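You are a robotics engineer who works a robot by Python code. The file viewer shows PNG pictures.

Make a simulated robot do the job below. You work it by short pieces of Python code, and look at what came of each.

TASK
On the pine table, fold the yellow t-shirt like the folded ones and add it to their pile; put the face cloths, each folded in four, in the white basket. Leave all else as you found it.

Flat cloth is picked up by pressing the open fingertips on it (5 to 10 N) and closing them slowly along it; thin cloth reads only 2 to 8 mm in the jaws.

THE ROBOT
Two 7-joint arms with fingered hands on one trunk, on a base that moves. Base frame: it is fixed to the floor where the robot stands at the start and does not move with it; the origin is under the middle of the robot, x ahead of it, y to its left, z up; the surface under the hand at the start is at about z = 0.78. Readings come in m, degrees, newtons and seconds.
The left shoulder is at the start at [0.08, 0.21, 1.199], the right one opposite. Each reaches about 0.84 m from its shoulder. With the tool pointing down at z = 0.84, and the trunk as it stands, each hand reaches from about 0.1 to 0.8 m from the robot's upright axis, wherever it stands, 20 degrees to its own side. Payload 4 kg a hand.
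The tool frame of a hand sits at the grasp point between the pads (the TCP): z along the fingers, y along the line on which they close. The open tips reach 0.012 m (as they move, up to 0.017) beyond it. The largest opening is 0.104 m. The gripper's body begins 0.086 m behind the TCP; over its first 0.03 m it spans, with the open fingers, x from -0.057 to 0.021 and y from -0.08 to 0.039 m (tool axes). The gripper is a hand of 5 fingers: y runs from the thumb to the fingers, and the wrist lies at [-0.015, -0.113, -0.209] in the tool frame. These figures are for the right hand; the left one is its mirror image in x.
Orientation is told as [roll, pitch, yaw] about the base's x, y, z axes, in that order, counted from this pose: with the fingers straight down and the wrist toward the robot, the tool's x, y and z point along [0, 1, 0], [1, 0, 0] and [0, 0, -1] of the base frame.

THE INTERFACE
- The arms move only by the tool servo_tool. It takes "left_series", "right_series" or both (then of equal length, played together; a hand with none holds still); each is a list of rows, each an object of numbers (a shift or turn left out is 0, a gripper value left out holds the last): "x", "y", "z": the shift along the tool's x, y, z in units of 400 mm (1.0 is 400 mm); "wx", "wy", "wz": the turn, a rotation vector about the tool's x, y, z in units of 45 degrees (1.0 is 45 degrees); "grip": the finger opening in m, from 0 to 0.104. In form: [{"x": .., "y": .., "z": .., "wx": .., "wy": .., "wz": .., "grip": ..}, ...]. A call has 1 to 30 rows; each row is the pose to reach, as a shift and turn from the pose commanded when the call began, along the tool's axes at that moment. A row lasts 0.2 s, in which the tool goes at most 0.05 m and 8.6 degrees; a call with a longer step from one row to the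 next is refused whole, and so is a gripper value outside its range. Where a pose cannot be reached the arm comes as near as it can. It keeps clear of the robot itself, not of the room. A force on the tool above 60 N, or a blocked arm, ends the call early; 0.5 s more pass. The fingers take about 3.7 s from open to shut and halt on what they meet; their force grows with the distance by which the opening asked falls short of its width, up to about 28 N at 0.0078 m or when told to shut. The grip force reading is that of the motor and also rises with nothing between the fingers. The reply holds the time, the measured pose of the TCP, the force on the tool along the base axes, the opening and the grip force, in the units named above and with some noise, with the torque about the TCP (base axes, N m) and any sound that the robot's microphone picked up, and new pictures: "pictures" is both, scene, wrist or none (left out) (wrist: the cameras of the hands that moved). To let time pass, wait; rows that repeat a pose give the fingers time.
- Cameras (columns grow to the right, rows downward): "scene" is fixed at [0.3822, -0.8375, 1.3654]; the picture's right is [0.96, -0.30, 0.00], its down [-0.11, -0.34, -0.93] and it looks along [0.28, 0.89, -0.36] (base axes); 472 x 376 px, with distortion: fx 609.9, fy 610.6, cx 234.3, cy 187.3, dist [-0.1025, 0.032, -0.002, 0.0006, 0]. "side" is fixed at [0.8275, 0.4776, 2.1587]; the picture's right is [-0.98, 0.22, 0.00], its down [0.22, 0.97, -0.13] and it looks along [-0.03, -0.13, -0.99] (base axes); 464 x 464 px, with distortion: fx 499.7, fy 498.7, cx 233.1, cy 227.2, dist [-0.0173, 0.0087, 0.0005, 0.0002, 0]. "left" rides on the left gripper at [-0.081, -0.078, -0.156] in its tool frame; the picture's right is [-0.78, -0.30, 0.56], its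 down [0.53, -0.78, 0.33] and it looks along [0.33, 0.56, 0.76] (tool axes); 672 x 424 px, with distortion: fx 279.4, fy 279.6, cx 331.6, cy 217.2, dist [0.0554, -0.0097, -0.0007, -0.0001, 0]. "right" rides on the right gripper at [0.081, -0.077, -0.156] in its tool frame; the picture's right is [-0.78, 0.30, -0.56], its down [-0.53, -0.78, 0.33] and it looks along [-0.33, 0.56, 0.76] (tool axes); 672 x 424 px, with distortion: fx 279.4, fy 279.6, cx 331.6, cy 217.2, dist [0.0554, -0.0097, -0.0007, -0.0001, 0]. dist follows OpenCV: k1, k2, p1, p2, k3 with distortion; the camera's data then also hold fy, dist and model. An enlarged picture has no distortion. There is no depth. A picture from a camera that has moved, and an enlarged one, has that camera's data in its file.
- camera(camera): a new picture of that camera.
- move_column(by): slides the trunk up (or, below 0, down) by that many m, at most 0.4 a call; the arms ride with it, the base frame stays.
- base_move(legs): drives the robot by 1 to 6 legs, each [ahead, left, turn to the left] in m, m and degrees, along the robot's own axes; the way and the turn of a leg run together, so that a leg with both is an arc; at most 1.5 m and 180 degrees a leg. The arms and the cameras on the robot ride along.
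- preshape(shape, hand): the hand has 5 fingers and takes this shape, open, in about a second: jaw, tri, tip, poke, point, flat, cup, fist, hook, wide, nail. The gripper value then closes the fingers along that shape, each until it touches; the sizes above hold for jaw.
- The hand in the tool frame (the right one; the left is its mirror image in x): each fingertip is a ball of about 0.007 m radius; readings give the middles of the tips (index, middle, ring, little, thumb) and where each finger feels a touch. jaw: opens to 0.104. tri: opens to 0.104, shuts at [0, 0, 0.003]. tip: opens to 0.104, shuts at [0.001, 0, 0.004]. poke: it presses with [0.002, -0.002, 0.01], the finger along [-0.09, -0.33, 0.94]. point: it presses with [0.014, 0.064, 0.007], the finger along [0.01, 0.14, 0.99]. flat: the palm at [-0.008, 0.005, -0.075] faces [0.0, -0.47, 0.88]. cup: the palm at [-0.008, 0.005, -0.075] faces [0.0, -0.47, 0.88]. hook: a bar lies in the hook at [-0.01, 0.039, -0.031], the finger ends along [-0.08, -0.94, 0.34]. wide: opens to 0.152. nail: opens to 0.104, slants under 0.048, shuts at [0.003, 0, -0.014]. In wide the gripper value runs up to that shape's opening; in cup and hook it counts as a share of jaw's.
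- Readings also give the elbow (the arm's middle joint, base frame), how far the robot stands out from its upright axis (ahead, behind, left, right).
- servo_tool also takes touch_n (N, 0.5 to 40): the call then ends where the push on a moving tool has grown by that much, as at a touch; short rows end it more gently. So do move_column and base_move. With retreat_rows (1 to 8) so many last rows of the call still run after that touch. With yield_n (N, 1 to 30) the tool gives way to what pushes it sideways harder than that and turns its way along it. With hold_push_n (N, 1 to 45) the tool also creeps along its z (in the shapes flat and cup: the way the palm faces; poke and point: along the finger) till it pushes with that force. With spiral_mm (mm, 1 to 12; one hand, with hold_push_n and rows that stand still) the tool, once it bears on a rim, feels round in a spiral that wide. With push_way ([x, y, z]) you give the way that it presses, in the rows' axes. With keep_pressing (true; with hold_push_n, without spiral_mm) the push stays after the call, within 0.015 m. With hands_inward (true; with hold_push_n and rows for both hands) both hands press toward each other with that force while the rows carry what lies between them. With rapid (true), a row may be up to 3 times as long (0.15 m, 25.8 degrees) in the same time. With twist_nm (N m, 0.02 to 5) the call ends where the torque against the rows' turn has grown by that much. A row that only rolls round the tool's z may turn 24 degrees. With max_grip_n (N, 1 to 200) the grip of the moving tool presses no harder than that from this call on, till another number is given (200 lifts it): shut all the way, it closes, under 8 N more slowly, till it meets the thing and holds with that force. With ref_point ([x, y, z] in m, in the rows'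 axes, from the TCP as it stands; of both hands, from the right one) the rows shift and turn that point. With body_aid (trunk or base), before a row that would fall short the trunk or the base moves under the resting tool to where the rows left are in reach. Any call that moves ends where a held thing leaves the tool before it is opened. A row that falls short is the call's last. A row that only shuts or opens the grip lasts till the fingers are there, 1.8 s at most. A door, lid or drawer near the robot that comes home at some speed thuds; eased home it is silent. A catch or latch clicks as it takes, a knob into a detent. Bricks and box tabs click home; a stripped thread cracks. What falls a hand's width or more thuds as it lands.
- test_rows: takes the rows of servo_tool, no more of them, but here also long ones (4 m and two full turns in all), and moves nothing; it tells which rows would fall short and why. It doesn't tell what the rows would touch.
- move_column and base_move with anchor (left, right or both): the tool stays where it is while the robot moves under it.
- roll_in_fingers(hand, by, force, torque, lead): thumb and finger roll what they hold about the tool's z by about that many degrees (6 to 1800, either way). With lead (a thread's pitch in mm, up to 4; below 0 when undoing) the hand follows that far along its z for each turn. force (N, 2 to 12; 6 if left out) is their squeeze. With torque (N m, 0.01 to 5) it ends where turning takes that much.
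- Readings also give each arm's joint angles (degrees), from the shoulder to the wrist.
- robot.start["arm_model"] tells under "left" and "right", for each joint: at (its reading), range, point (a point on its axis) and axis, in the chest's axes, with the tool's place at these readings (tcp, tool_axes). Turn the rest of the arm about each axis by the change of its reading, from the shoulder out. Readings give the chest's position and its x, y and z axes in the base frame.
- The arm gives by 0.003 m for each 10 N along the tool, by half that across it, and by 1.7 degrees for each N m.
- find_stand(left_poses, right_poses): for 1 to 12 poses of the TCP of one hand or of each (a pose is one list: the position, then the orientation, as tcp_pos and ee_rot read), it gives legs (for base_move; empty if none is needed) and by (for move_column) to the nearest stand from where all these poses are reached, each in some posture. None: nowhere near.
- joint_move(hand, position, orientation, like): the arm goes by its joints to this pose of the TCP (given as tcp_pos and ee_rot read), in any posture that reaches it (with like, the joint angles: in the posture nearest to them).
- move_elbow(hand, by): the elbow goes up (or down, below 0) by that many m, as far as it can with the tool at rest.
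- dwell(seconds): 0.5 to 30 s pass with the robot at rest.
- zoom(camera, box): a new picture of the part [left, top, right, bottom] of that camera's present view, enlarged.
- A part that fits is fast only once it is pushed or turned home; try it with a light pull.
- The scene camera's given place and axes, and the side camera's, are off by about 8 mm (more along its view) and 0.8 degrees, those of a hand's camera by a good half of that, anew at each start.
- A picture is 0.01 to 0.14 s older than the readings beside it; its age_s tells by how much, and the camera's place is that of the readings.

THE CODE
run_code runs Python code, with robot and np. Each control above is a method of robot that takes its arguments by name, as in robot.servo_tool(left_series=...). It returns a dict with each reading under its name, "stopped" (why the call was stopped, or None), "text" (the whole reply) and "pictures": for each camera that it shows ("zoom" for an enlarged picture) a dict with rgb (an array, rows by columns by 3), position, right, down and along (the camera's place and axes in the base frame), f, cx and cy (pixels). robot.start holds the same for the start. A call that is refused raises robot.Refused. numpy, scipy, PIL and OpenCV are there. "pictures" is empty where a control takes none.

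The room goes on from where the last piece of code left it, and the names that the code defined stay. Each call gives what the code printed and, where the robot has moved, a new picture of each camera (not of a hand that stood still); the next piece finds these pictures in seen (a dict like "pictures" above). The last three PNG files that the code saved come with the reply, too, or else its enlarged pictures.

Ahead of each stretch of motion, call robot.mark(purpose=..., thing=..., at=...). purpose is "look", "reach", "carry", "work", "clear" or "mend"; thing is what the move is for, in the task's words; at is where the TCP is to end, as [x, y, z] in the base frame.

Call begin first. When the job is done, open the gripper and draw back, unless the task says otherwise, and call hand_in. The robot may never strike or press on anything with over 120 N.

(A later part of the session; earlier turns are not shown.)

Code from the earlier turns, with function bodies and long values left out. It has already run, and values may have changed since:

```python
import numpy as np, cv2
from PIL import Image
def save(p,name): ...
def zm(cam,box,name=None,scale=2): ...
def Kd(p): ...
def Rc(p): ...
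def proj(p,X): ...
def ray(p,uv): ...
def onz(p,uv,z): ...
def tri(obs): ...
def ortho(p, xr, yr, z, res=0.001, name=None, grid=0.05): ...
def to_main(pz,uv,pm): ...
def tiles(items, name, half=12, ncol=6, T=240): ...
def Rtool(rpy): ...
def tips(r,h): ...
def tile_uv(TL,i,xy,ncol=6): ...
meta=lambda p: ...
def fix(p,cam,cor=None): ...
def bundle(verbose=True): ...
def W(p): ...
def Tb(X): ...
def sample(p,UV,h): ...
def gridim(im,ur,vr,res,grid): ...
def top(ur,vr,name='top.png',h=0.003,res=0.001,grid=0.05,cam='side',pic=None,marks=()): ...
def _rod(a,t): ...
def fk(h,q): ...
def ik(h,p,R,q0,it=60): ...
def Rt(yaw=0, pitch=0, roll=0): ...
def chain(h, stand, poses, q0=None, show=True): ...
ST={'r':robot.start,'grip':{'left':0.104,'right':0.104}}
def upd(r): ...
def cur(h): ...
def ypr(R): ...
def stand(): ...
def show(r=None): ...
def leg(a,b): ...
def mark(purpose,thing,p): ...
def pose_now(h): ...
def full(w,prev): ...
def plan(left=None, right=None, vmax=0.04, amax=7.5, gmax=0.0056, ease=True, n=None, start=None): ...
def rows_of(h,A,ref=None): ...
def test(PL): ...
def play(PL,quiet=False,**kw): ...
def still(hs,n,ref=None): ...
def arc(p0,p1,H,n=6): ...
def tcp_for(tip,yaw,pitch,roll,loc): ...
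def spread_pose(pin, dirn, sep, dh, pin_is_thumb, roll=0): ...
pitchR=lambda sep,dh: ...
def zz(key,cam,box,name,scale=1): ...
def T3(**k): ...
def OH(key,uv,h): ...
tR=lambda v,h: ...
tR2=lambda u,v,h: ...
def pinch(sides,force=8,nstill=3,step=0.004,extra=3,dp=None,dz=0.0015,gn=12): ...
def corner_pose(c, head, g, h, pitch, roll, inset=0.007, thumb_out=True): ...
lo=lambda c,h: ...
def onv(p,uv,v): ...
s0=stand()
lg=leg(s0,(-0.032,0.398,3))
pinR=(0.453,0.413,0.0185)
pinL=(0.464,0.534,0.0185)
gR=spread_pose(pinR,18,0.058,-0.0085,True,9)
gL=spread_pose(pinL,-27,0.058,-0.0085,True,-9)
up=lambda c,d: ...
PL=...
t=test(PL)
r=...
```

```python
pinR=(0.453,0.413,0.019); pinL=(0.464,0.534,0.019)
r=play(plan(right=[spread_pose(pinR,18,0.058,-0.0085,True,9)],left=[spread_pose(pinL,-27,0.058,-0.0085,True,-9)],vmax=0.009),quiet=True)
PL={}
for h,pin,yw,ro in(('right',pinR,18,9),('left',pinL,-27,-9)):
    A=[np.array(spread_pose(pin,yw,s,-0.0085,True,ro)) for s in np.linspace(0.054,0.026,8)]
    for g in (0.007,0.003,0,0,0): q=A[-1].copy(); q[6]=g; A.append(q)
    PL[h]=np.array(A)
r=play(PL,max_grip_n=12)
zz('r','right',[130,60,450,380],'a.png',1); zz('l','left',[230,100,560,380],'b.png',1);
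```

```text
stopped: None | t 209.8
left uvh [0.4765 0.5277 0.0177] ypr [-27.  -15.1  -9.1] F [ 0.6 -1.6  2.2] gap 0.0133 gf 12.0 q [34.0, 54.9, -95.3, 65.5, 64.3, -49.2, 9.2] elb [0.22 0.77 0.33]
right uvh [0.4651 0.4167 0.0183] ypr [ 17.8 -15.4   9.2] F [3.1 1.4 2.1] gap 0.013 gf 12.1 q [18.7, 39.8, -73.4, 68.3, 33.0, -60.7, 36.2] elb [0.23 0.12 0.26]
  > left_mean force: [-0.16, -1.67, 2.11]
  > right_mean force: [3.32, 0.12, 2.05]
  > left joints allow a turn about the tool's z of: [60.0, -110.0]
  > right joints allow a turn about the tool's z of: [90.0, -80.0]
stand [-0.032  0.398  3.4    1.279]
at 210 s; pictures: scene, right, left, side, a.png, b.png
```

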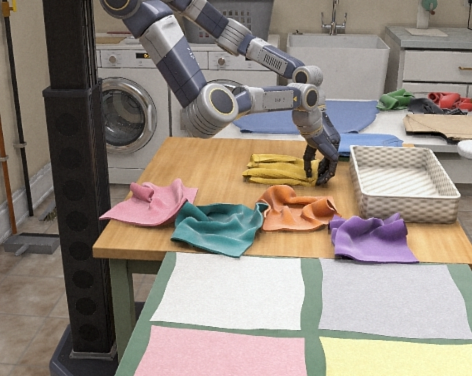

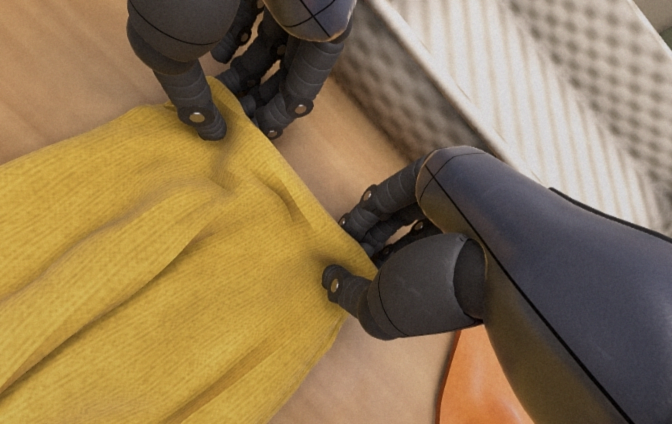

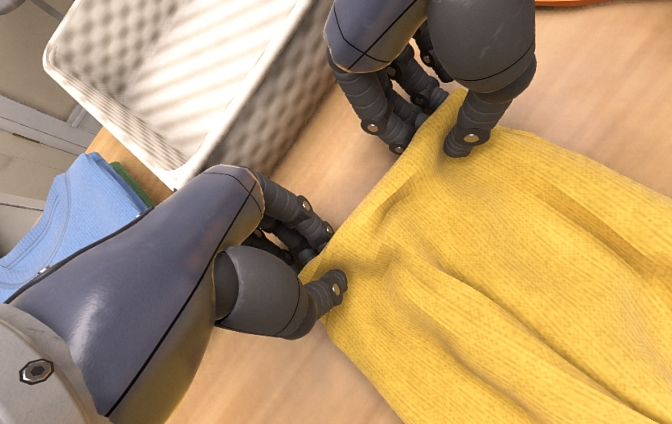

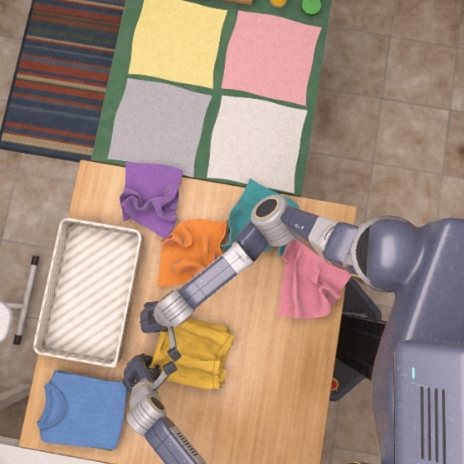

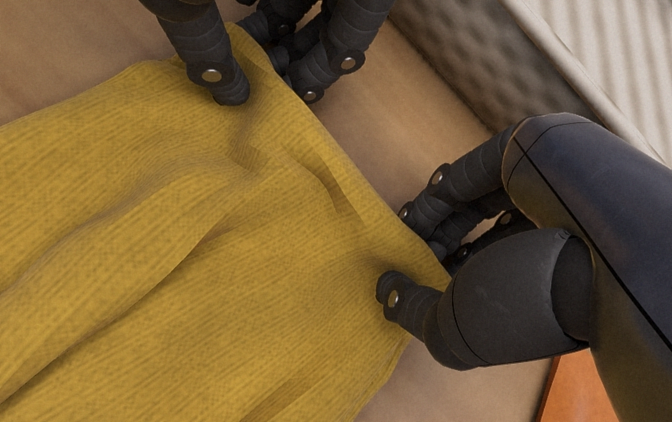

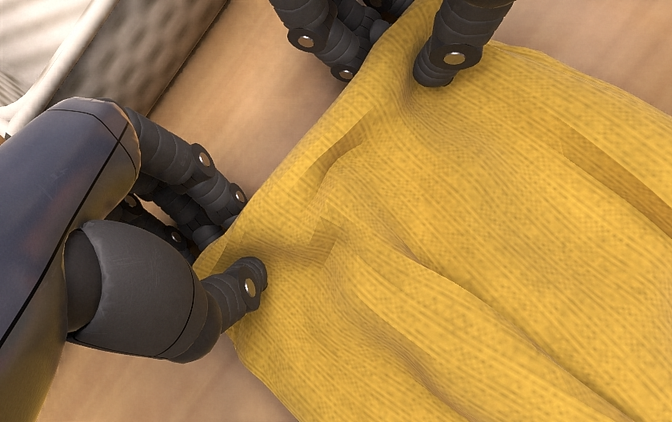

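```python
def pair(u,v,h,pitch,sep=0.116,yaw=22,roll=9,rot=0,g=0):
    d=np.array([-np.sin(np.radians(rot)),np.cos(np.radians(rot))])*sep/2
    return (u+d[0],v+d[1],h,rot-yaw,pitch,-roll,g),(u-d[0],v-d[1],h,rot+yaw,pitch,roll,g)
def plan2(ws,**k): return plan(left=[w[0] for w in ws],right=[w[1] for w in ws],**k)
PL=plan2([pair(0.462,0.473,0.08,-14,0.113,rot=-5),pair(0.44,0.48,0.17,-9,0.115,rot=-4),pair(0.44,0.53,0.255,0,rot=-2),pair(0.50,0.635,0.285,12),pair(0.60,0.665,0.29,22,yaw=21,roll=7)],vmax=0.024,amax=6)
t=test(PL)
if 'every row' in t['text']:
    mark('carry','yellow t-shirt',(0.56,0.607,0.06)); r=play(PL)
    zz('s','scene',[290,30,430,175],'b.png',2)
```

```text
rows 23 | every row is in reach
left fingertips at the last pose, as now bent (base frame): [[1.262, 0.75, 1.072], [1.273, 0.762, 1.071], [1.282, 0.777, 1.07], [1.291, 0.79, 1.08], [1.252, 0.767, 1.067]]
right fingertips at the last pose, as now bent (base frame): [[1.228, 0.664, 1.07], [1.227, 0.647, 1.069], [1.223, 0.63, 1.067], [1.22, 0.614, 1.078], [1.208, 0.66, 1.065]]
stopped: None | t 219.3
left uvh [0.6004 0.7226 0.2901] ypr [-21.2  21.6  -6.9] F [ 2.8 -1.3  0.4] gap 0.0128 gf 12.5 q [57.7, 67.1, -69.0, 71.2, 89.6, -47.9, -25.8] elb [0.15 0.86 0.38]
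right uvh [0.6004 0.6095 0.2882] ypr [21.2 21.8  6.8] F [1.3 0.7 0.6] gap 0.0078 gf 12.0 q [-9.4, 67.7, -63.4, 60.0, 17.2, -53.7, 54.5] elb [0.33 0.23 0.38]
  > left joints allow a turn about the tool's z of: [70.0, -170.0]
  > right joints allow a turn about the tool's z of: [70.0, -90.0]
stand [-0.032  0.398  3.4    1.28 ]
at 219 s; pictures: scene, right, left, side, b.png
```

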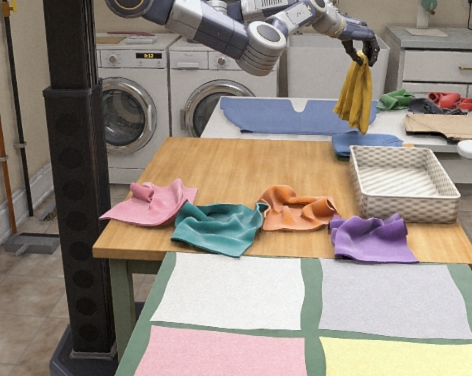

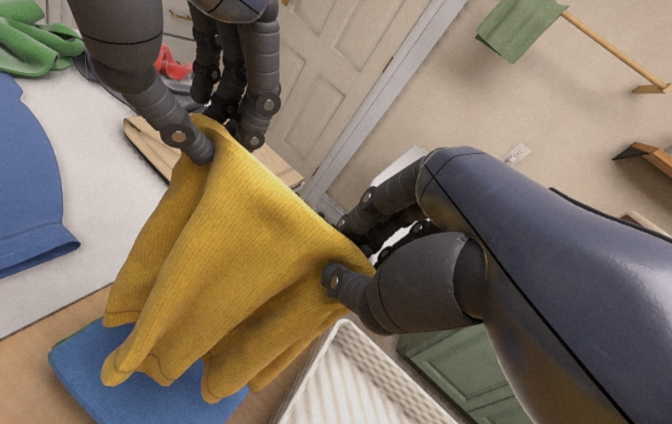

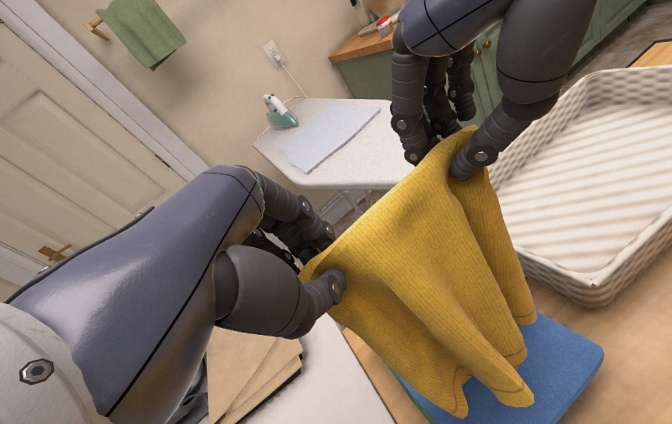

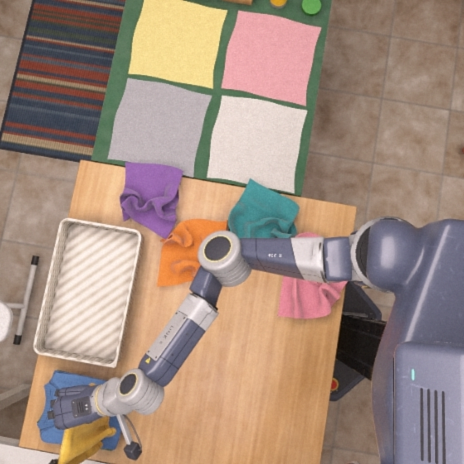

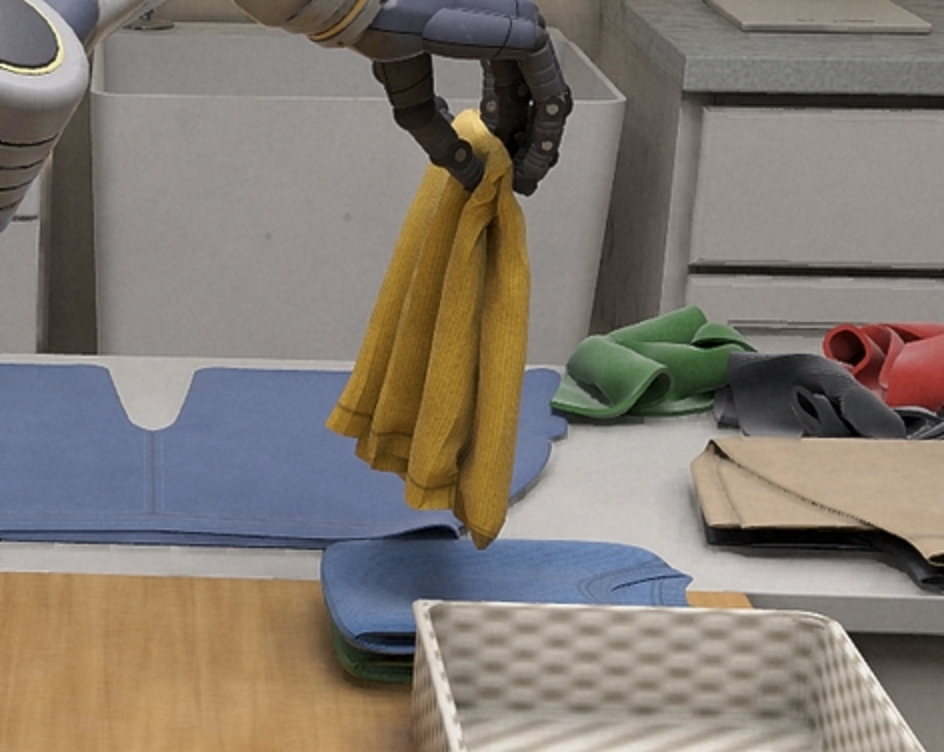

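```python
import inspect
print(pose_now('left'),pose_now('right'),stand())
zm('scene',[250,0,470,200],'a.png',4)
```

```text
[  0.60043126   0.72263202   0.2901     -21.2         21.6
  -6.9          0.        ] [ 0.60035084  0.60946226  0.2882     21.2        21.8         6.8
  0.        ] (np.float64(-0.031566094423686984), np.float64(0.39778559763123), 3.3999999999999986, 1.2798)
at 222 s; pictures: a.png
```

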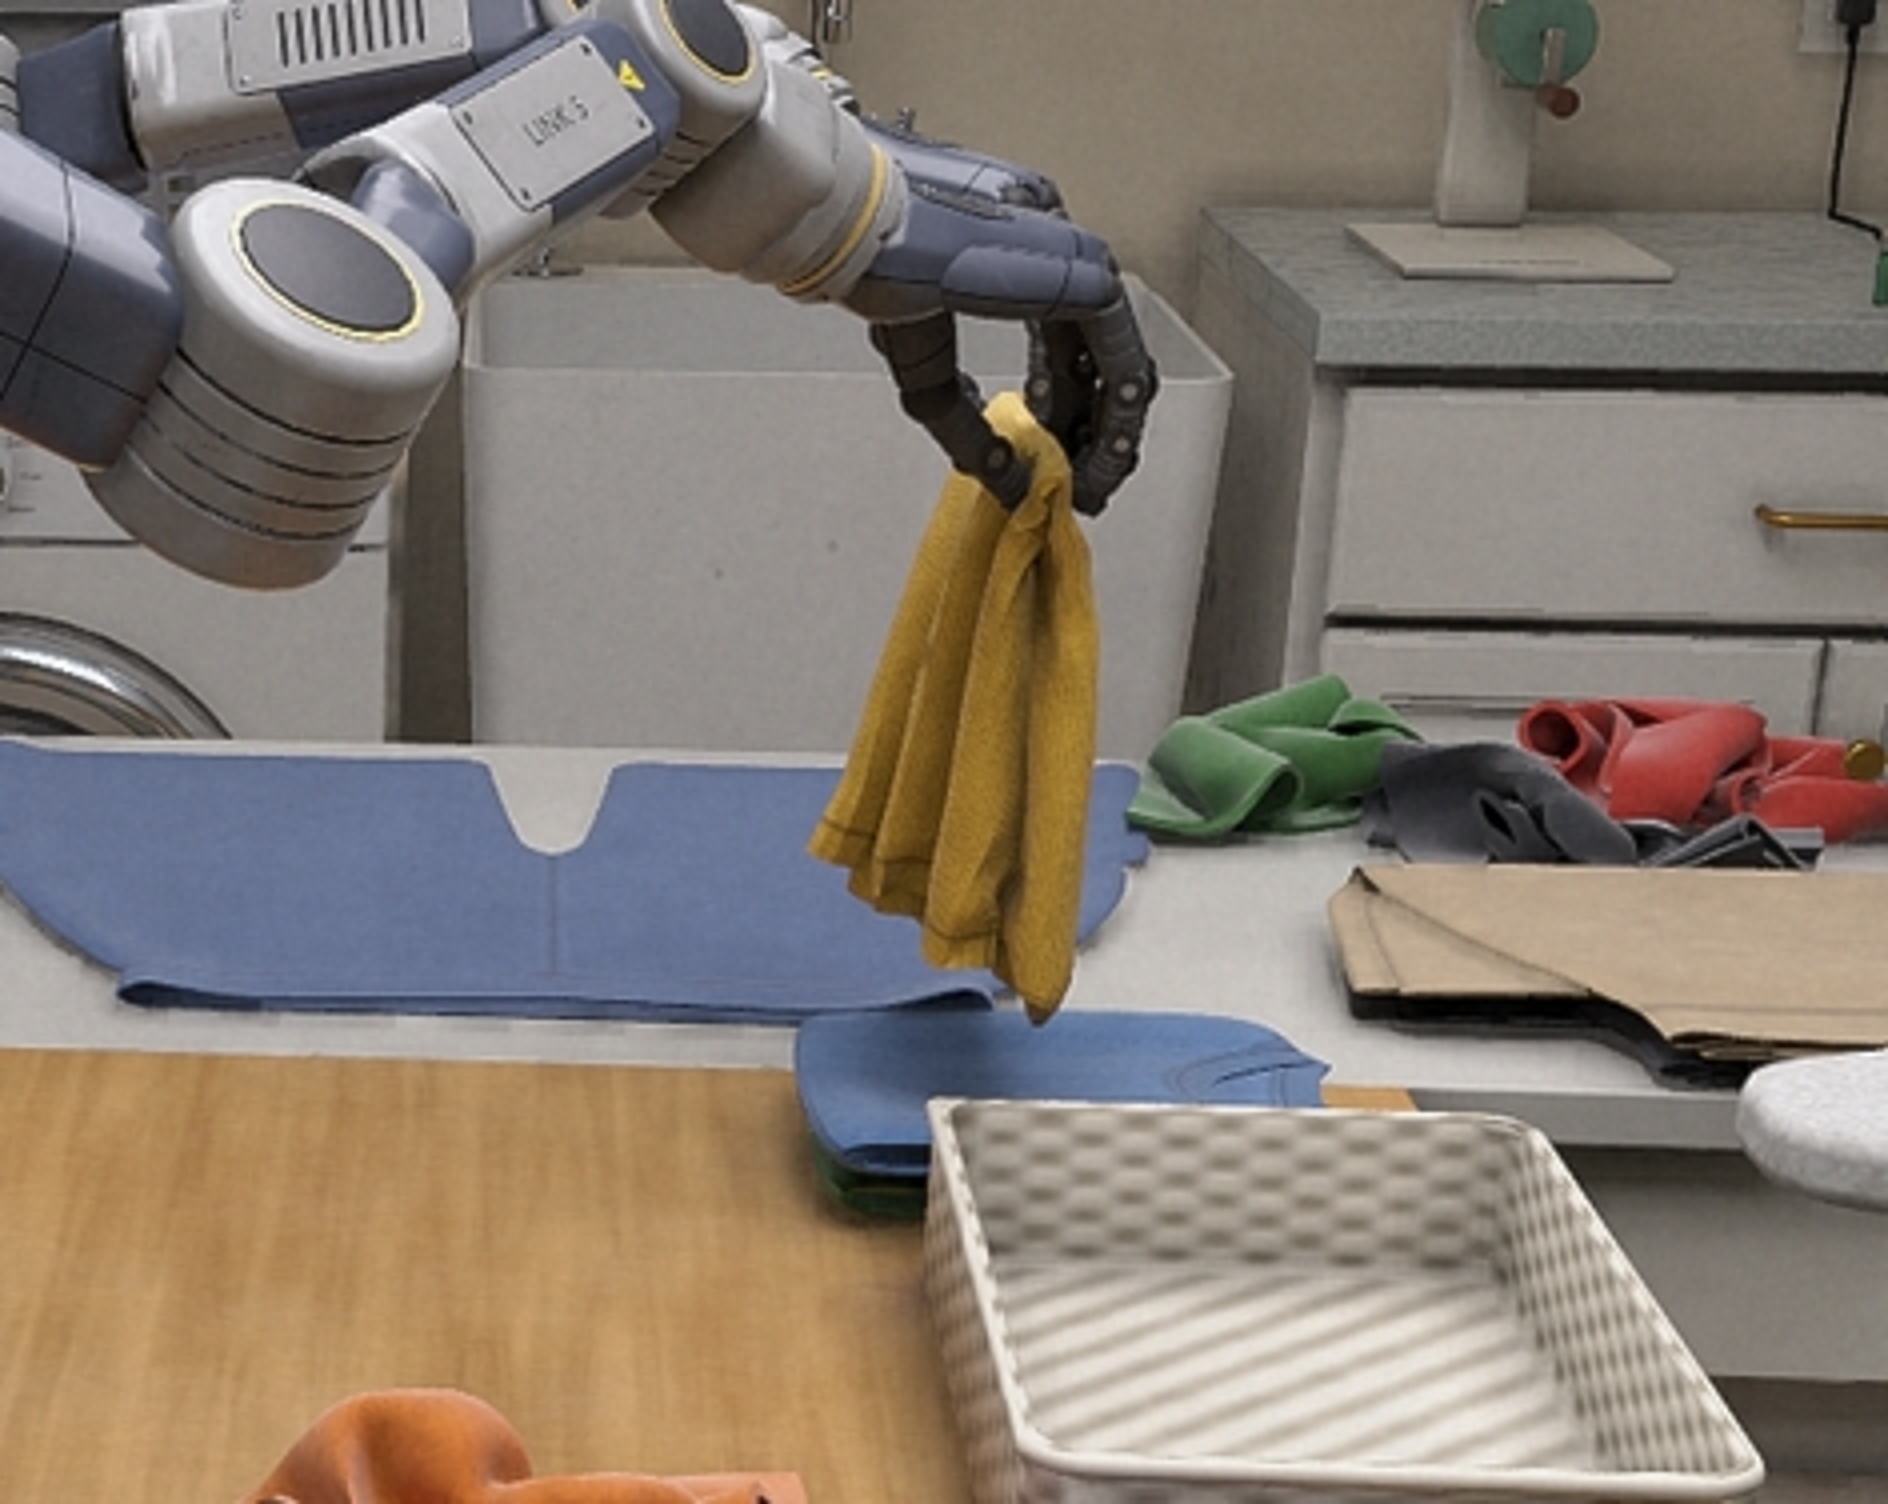

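```python
pl=robot.camera(camera='left')['pictures']['left']; pr=robot.camera(camera='right')['pictures']['right']
im=np.vstack([np.asarray(pl['rgb']),np.asarray(pr['rgb'])]).astype(np.uint8)
Image.fromarray(im).resize((1344,1696),Image.BICUBIC).save('a.png')
zm('side',[0,264,200,464],'b.png',2)
show()
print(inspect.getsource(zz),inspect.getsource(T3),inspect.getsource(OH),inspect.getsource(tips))
```

```text
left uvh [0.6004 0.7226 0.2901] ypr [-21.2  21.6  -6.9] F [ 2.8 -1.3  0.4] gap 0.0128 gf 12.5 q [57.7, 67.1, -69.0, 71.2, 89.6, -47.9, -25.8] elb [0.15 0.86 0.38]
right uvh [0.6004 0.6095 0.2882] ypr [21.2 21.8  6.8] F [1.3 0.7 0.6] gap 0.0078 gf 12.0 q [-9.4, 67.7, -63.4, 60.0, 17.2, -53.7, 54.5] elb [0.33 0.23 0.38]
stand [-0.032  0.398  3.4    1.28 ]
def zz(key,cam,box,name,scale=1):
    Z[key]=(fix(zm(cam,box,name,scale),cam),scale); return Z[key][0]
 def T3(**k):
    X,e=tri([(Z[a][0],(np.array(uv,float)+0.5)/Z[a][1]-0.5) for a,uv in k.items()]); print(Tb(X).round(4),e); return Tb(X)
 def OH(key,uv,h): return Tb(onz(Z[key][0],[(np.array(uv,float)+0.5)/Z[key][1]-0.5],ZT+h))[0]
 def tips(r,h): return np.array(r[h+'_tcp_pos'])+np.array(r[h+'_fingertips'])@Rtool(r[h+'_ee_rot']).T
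at 222 s; pictures: a.png, b.png
```

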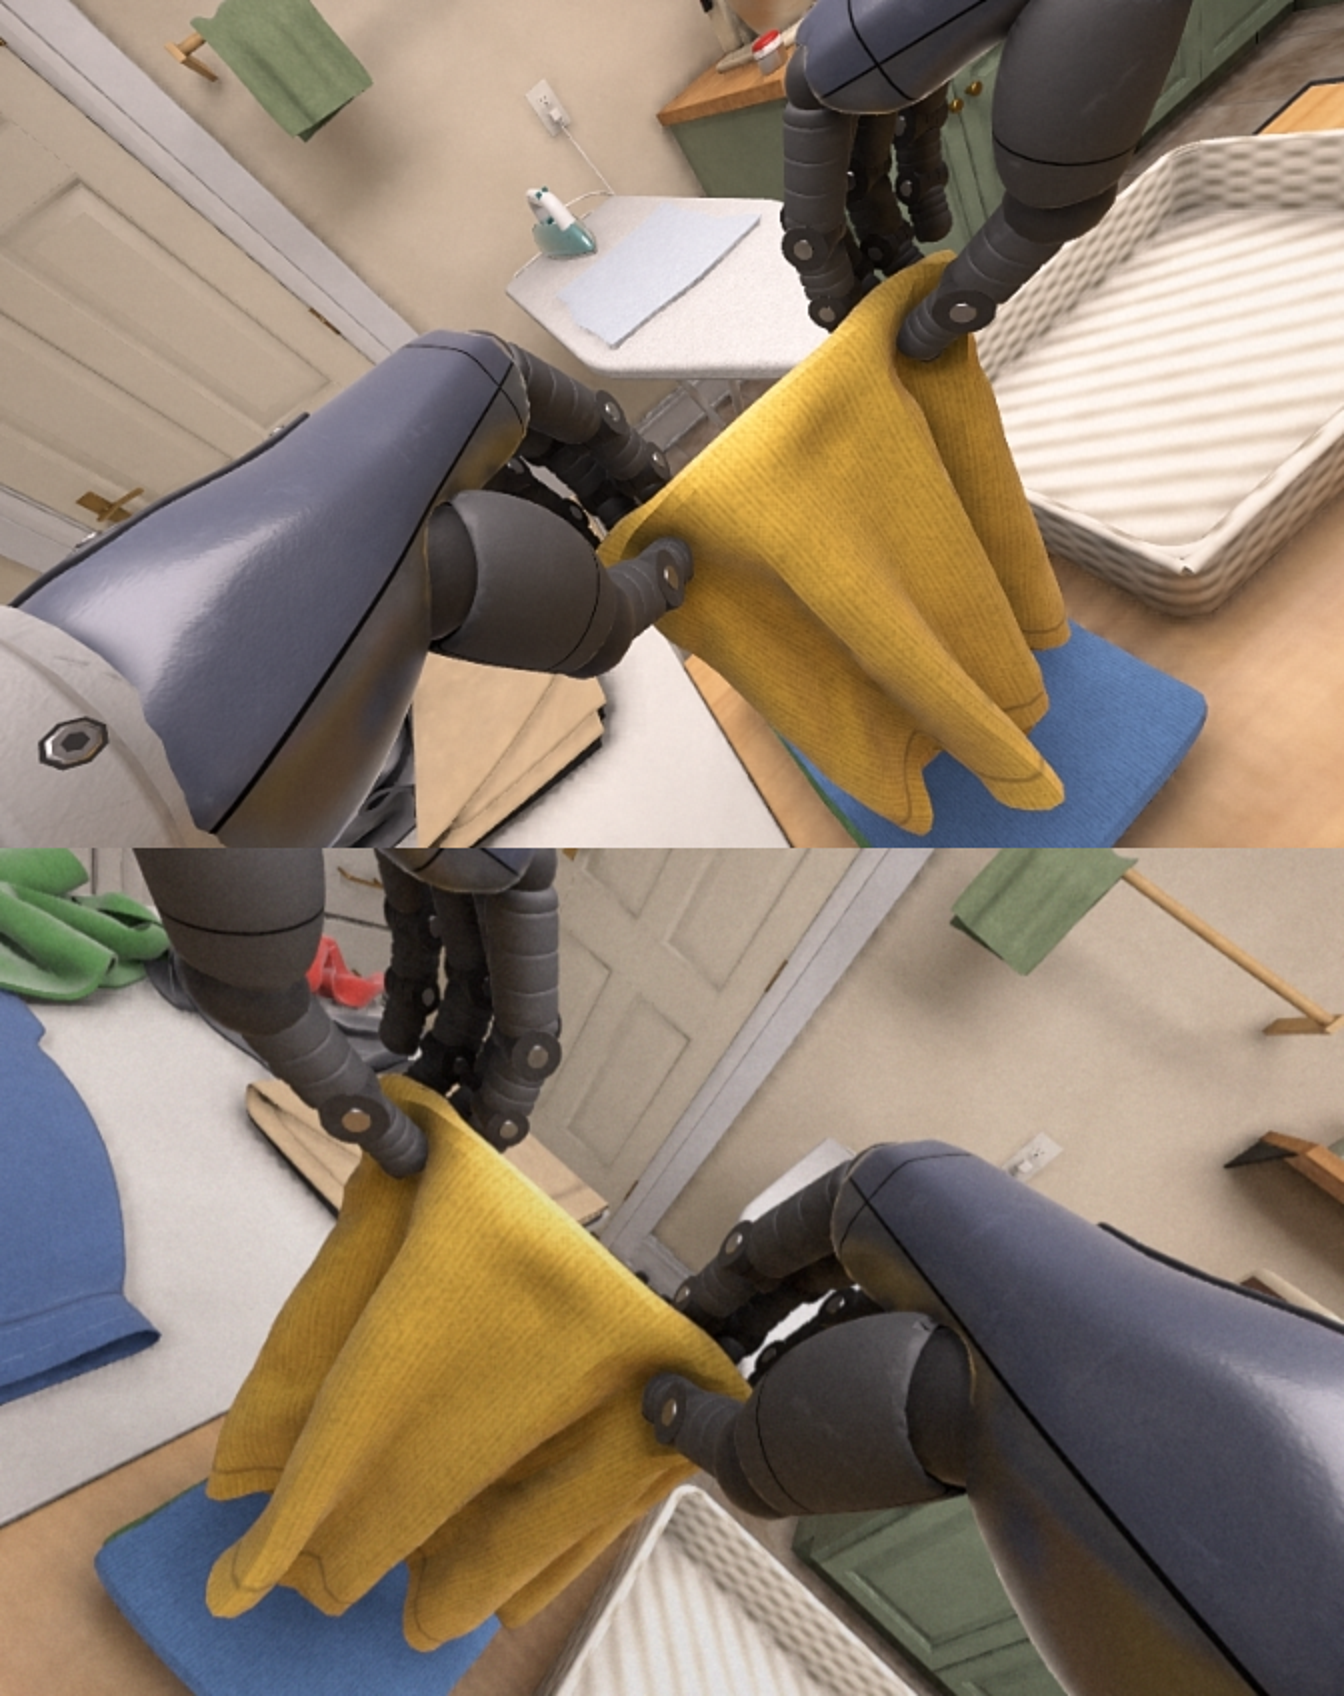

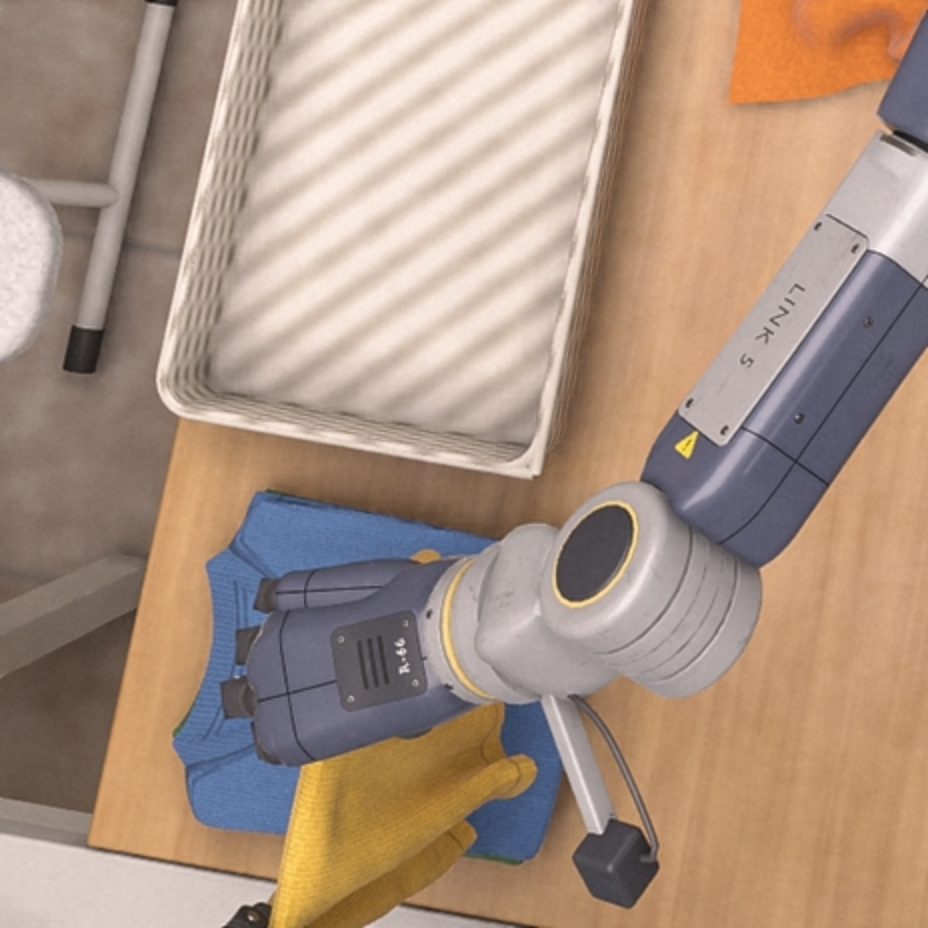

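```python
st=stand()
for cz in (1.28,1.22,1.16):
  print(cz)
  for P in (pair(0.735,0.665,0.27,42,yaw=18,roll=3),pair(0.70,0.665,0.20,45,yaw=18,roll=3),pair(0.56,0.665,0.06,48,yaw=20,roll=5)):
    for h,p in zip(('left','right'),P):
        chain(h,(st[0],st[1],st[2],cz),[tuple(np.round(p[:6],3))],q0=ST['r'][h+'_joint angles'])
PL=plan2([pair(0.735,0.665,0.27,42,yaw=18,roll=3),pair(0.70,0.665,0.20,45,yaw=18,roll=3),pair(0.56,0.665,0.06,48,yaw=20,roll=5)])
r=test(PL)
```

```text
1.28
left (np.float64(0.735), np.float64(0.723), np.float64(0.27), np.float64(-18.0), np.float64(42.0), np.float64(-3.0)) err 0.000 margin 34 [ 25.  57. -20.  36.  88. -39. -72.] elb [0.24 0.73 0.32] wr [0.53 0.82 0.35]
right (np.float64(0.735), np.float64(0.607), np.float64(0.27), np.float64(18.0), np.float64(42.0), np.float64(3.0)) err 0.000 margin 12 [-25.  71. -50.  14. -38. -19.  92.] elb [0.31 0.31 0.39] wr [0.53 0.51 0.35]
left (np.float64(0.7), np.float64(0.723), np.float64(0.2), np.float64(-18.0), np.float64(45.0), np.float64(-3.0)) err 0.000 margin 36 [ 24.  46.  -9.  38.  92. -42. -88.] elb [0.21 0.71 0.28] wr [0.49 0.82 0.27]
right (np.float64(0.7), np.float64(0.607), np.float64(0.2), np.float64(18.0), np.float64(45.0), np.float64(3.0)) err 0.000 margin 15 [-26.  61. -50.  17. -66. -24. 117.] elb [0.29 0.3  0.34] wr [0.49 0.51 0.27]
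left (np.float64(0.56), np.float64(0.723), np.float64(0.06), np.float64(-20.0), np.float64(48.0), np.float64(-5.0)) err 0.000 margin 38 [  32.   25.   -3.   40.  101.  -59. -112.] elb [0.12 0.68 0.22] wr [0.36 0.83 0.11]
right (np.float64(0.56), np.float64(0.607), np.float64(0.06), np.float64(20.0), np.float64(48.0), np.float64(5.0)) err 0.000 margin 25 [-27.  40. -62.  27. -81. -42. 139.] elb [0.23 0.27 0.27] wr [0.36 0.5  0.11]
1.22
left (np.float64(0.735), np.float64(0.723), np.float64(0.27), np.float64(-18.0), np.float64(42.0), np.float64(-3.0)) err 0.000 margin 40 [ 29.  62. -30.  42.  86. -39. -58.] elb [0.24 0.76 0.28] wr [0.53 0.82 0.35]
right (np.float64(0.735), np.float64(0.607), np.float64(0.27), np.float64(18.0), np.float64(42.0), np.float64(3.0)) err 0.000 margin 22 [-21.  73. -52.  24. -17. -25.  71.] elb [0.32 0.3  0.34] wr [0.53 0.51 0.35]
left (np.float64(0.7), np.float64(0.723), np.float64(0.2), np.float64(-18.0), np.float64(45.0), np.float64(-3.0)) err 0.000 margin 46 [ 31.  48. -23.  48.  90. -39. -72.] elb [0.2  0.74 0.23] wr [0.49 0.82 0.27]
right (np.float64(0.7), np.float64(0.607), np.float64(0.2), np.float64(18.0), np.float64(45.0), np.float64(3.0)) err 0.000 margin 30 [-21.  61. -49.  32. -43. -27.  90.] elb [0.3  0.28 0.28] wr [0.49 0.51 0.27]
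left (np.float64(0.56), np.float64(0.723), np.float64(0.06), np.float64(-20.0), np.float64(48.0), np.float64(-5.0)) err 0.000 margin 55 [ 43.  22. -19.  57. 100. -54. -98.] elb [0.1  0.69 0.16] wr [0.36 0.83 0.11]
right (np.float64(0.56), np.float64(0.607), np.float64(0.06), np.float64(20.0), np.float64(48.0), np.float64(5.0)) err 0.000 margin 44 [-18.  37. -56.  46. -75. -38. 117.] elb [0.22 0.24 0.19] wr [0.36 0.5  0.11]
1.16
left (np.float64(0.735), np.float64(0.723), np.float64(0.27), np.float64(-18.0), np.float64(42.0), np.float64(-3.0)) err 0.000 margin 43 [ 32.  67. -34.  45.  83. -41. -47.] elb [0.25 0.78 0.25] wr [0.53 0.82 0.35]
right (np.float64(0.735), np.float64(0.607), np.float64(0.27), np.float64(18.0), np.float64(42.0), np.float64(3.0)) err 0.000 margin 26 [-20.  78. -52.  28.  -5. -30.  59.] elb [0.33 0.29 0.31] wr [0.53 0.51 0.35]
left (np.float64(0.7), np.float64(0.723), np.float64(0.2), np.float64(-18.0), np.float64(45.0), np.float64(-3.0)) err 0.000 margin 52 [ 36.  53. -33.  54.  87. -38. -57.] elb [0.21 0.77 0.19] wr [0.49 0.82 0.27]
right (np.float64(0.7), np.float64(0.607), np.float64(0.2), np.float64(18.0), np.float64(45.0), np.float64(3.0)) err 0.000 margin 38 [-17.  65. -52.  40. -26. -32.  75.] elb [0.31 0.27 0.24] wr [0.49 0.51 0.27]
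left (np.float64(0.56), np.float64(0.723), np.float64(0.06), np.float64(-20.0), np.float64(48.0), np.float64(-5.0)) err 0.000 margin 57 [ 50.  23. -28.  69.  95. -51. -84.] elb [0.09 0.7  0.1 ] wr [0.36 0.83 0.11]
right (np.float64(0.56), np.float64(0.607), np.float64(0.06), np.float64(20.0), np.float64(48.0), np.float64(5.0)) err 0.000 margin 57 [-14.  36. -55.  59. -61. -38.  98.] elb [0.23 0.23 0.13] wr [0.36 0.5  0.11]
rows 13 | every row is in reach
left fingertips at the last pose, as now bent (base frame): [[1.224, 0.767, 0.848], [1.236, 0.78, 0.847], [1.244, 0.794, 0.845], [1.25, 0.812, 0.853], [1.217, 0.781, 0.835]]
right fingertips at the last pose, as now bent (base frame): [[1.188, 0.677, 0.847], [1.187, 0.66, 0.845], [1.181, 0.644, 0.843], [1.173, 0.628, 0.851], [1.173, 0.673, 0.836]]
at 222 s; pictures: scene, side
```

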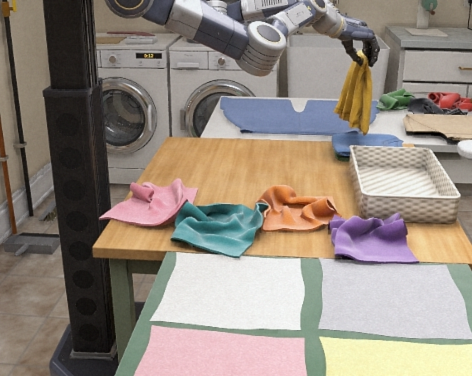

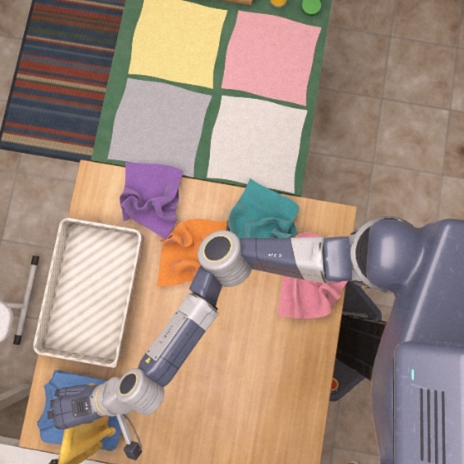

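```python
mark('carry','yellow t-shirt',(0.56,0.665,0.06))
PL=plan2([pair(0.735,0.665,0.265,45,yaw=18,roll=3)],vmax=0.03)
r=play(PL)
zm('scene',[290,10,450,180],'a.png',2)
pl=robot.camera(camera='left')['pictures']['left']; pr=robot.camera(camera='right')['pictures']['right']
im=np.vstack([np.asarray(pl['rgb']),np.asarray(pr['rgb'])]).astype(np.uint8)
Image.fromarray(im).resize((1008,1272),Image.BICUBIC).save('b.png')
```

```text
stopped: None | t 224.0
left uvh [0.7361 0.7226 0.2645] ypr [-17.9  45.2  -3.1] F [ 2.1 -2.8  0.3] gap 0.0091 gf 12.1 q [32.2, 58.1, -41.0, 37.1, 113.0, -32.8, -79.9] elb [0.23 0.76 0.33]
right uvh [0.7362 0.6079 0.2646] ypr [18.2 44.8  2.9] F [ 0.3  4.6 -1. ] gap 0.0078 gf 11.6 q [-24.1, 70.2, -62.9, 15.3, -41.3, -20.9, 106.1] elb [0.31 0.3  0.39]
  > left joints allow a turn about the tool's z of: [20.0, -10.0]
  > right joints allow a turn about the tool's z of: [10.0, -20.0]
stand [-0.032  0.398  3.4    1.279]
at 225 s; pictures: scene, right, left, side, a.png, b.png
```

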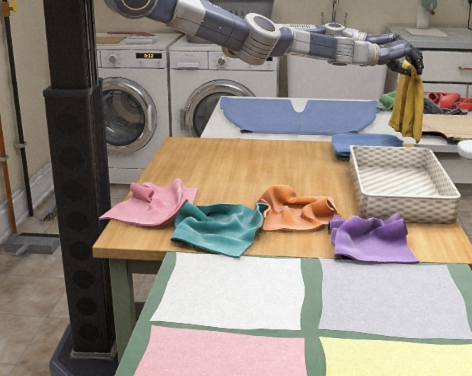

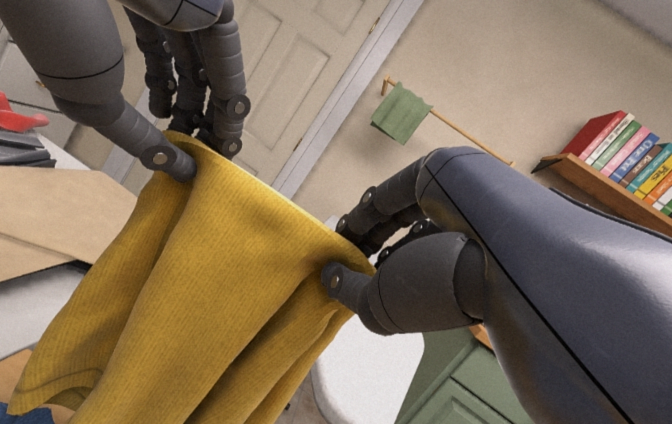

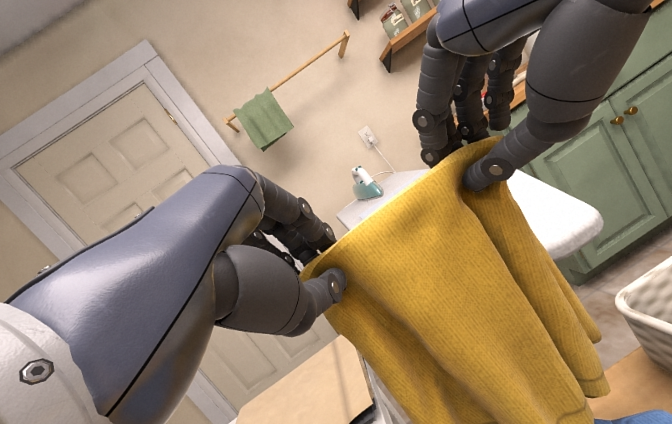

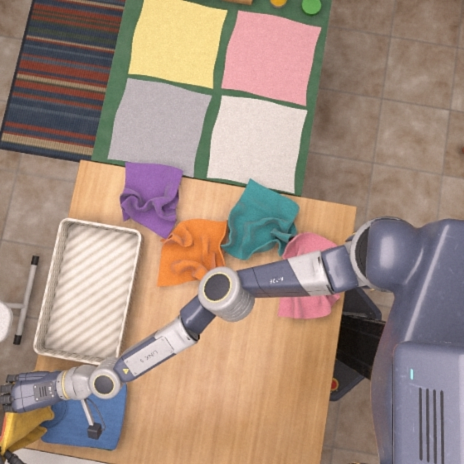

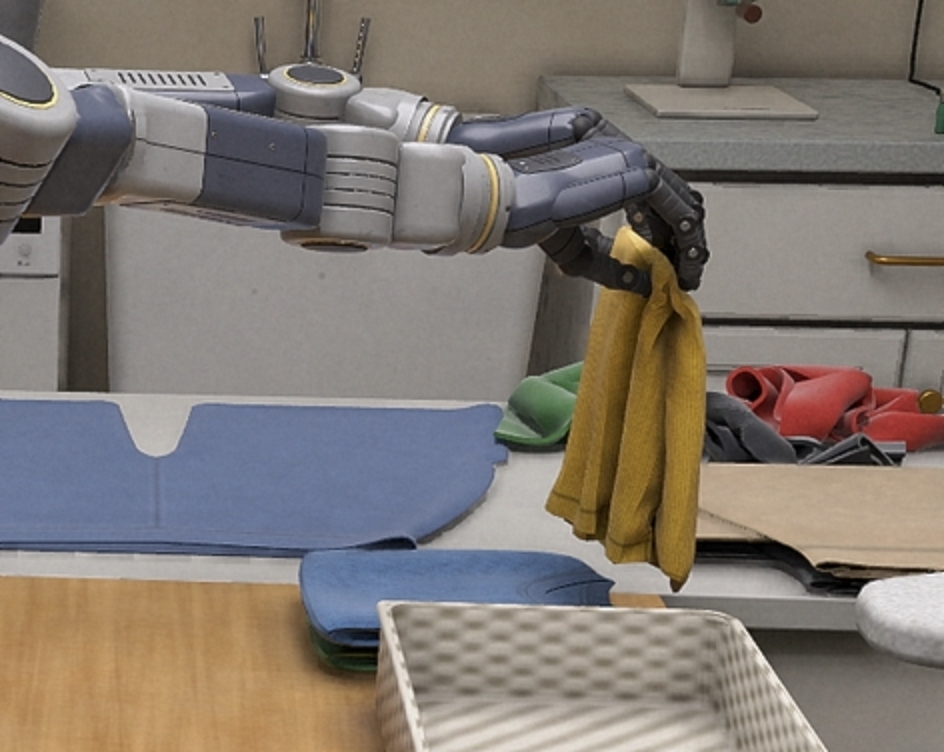

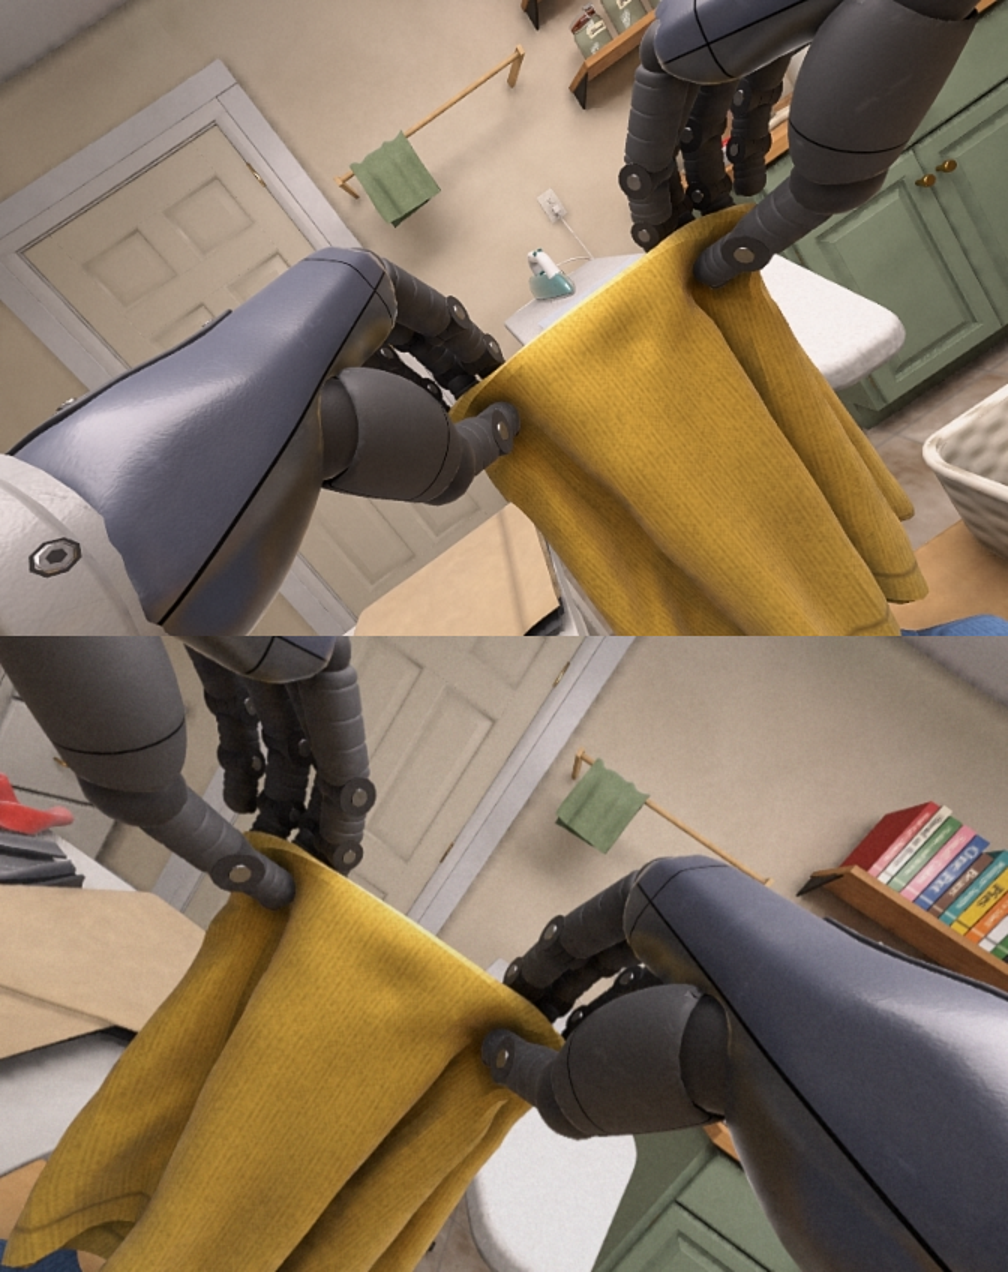

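```python
show()
zz('s','scene',[370,100,440,170],'a.png',2)
zz('t','side',[0,380,84,464],'b.png',2)
```

```text
left uvh [0.7361 0.7226 0.2645] ypr [-17.9  45.2  -3.1] F [ 2.1 -2.8  0.3] gap 0.0091 gf 12.1 q [32.2, 58.1, -41.0, 37.1, 113.0, -32.8, -79.9] elb [0.23 0.76 0.33]
right uvh [0.7362 0.6079 0.2646] ypr [18.2 44.8  2.9] F [ 0.3  4.6 -1. ] gap 0.0078 gf 11.6 q [-24.1, 70.2, -62.9, 15.3, -41.3, -20.9, 106.1] elb [0.31 0.3  0.39]
stand [-0.032  0.398  3.4    1.279]
at 227 s; pictures: a.png, b.png
```

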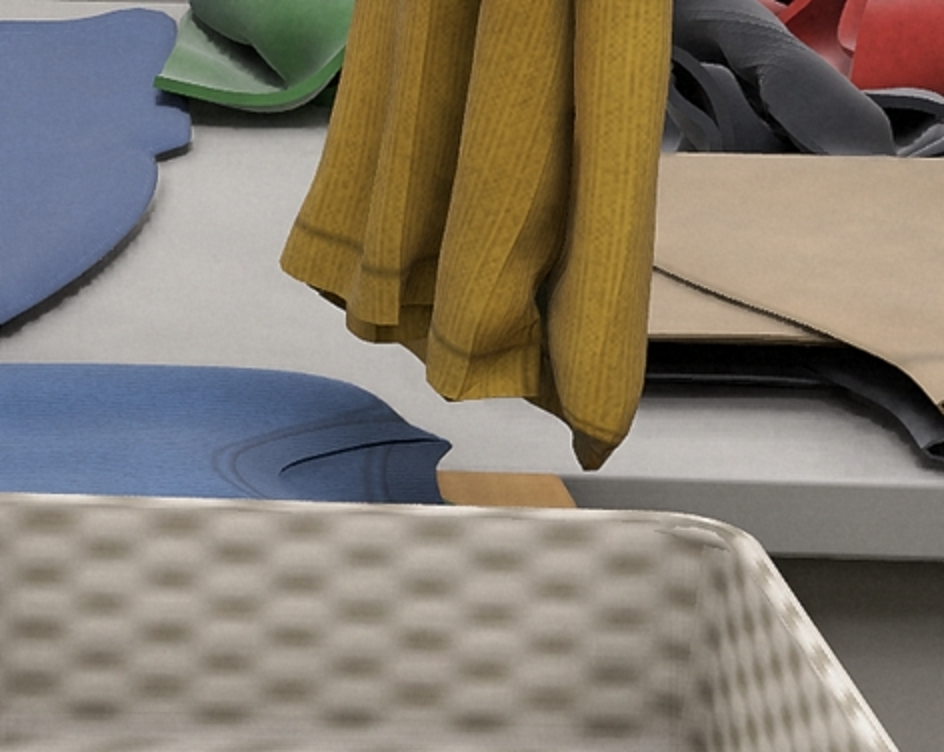

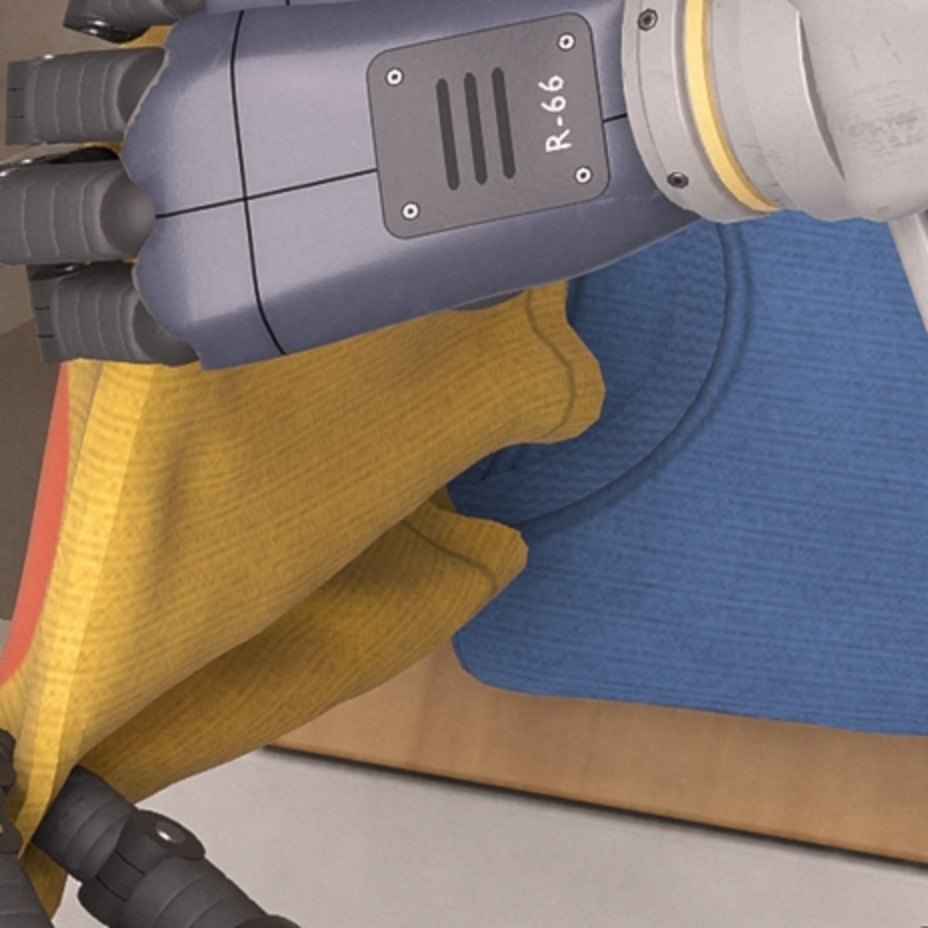

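```python
T3(s=(283,268),t=(524,548)); T3(s=(350,322),t=(602,395))
def OV(key,uv,v):
    a=OH(key,uv,0.0); b=OH(key,uv,0.1); s=(v-a[1])/(b[1]-a[1]); return a+(b-a)*s
for uv,v in (((440,398),0.60),((595,468),0.62),((595,468),0.70),((545,395),0.60)): print(uv,v,OV('s',uv,v).round(3))
```

```text
[0.7041 0.7143 0.0855] [np.float64(0.0031), np.float64(0.0031)]
[0.7075 0.6805 0.0773] [np.float64(0.0079), np.float64(0.0079)]
(440, 398) 0.6 [0.727 0.6   0.082]
(595, 468) 0.62 [0.774 0.62  0.057]
(595, 468) 0.7 [0.791 0.7   0.033]
(545, 395) 0.6 [0.754 0.6   0.083]
at 227 s; pictures: none, as the robot has not moved
```

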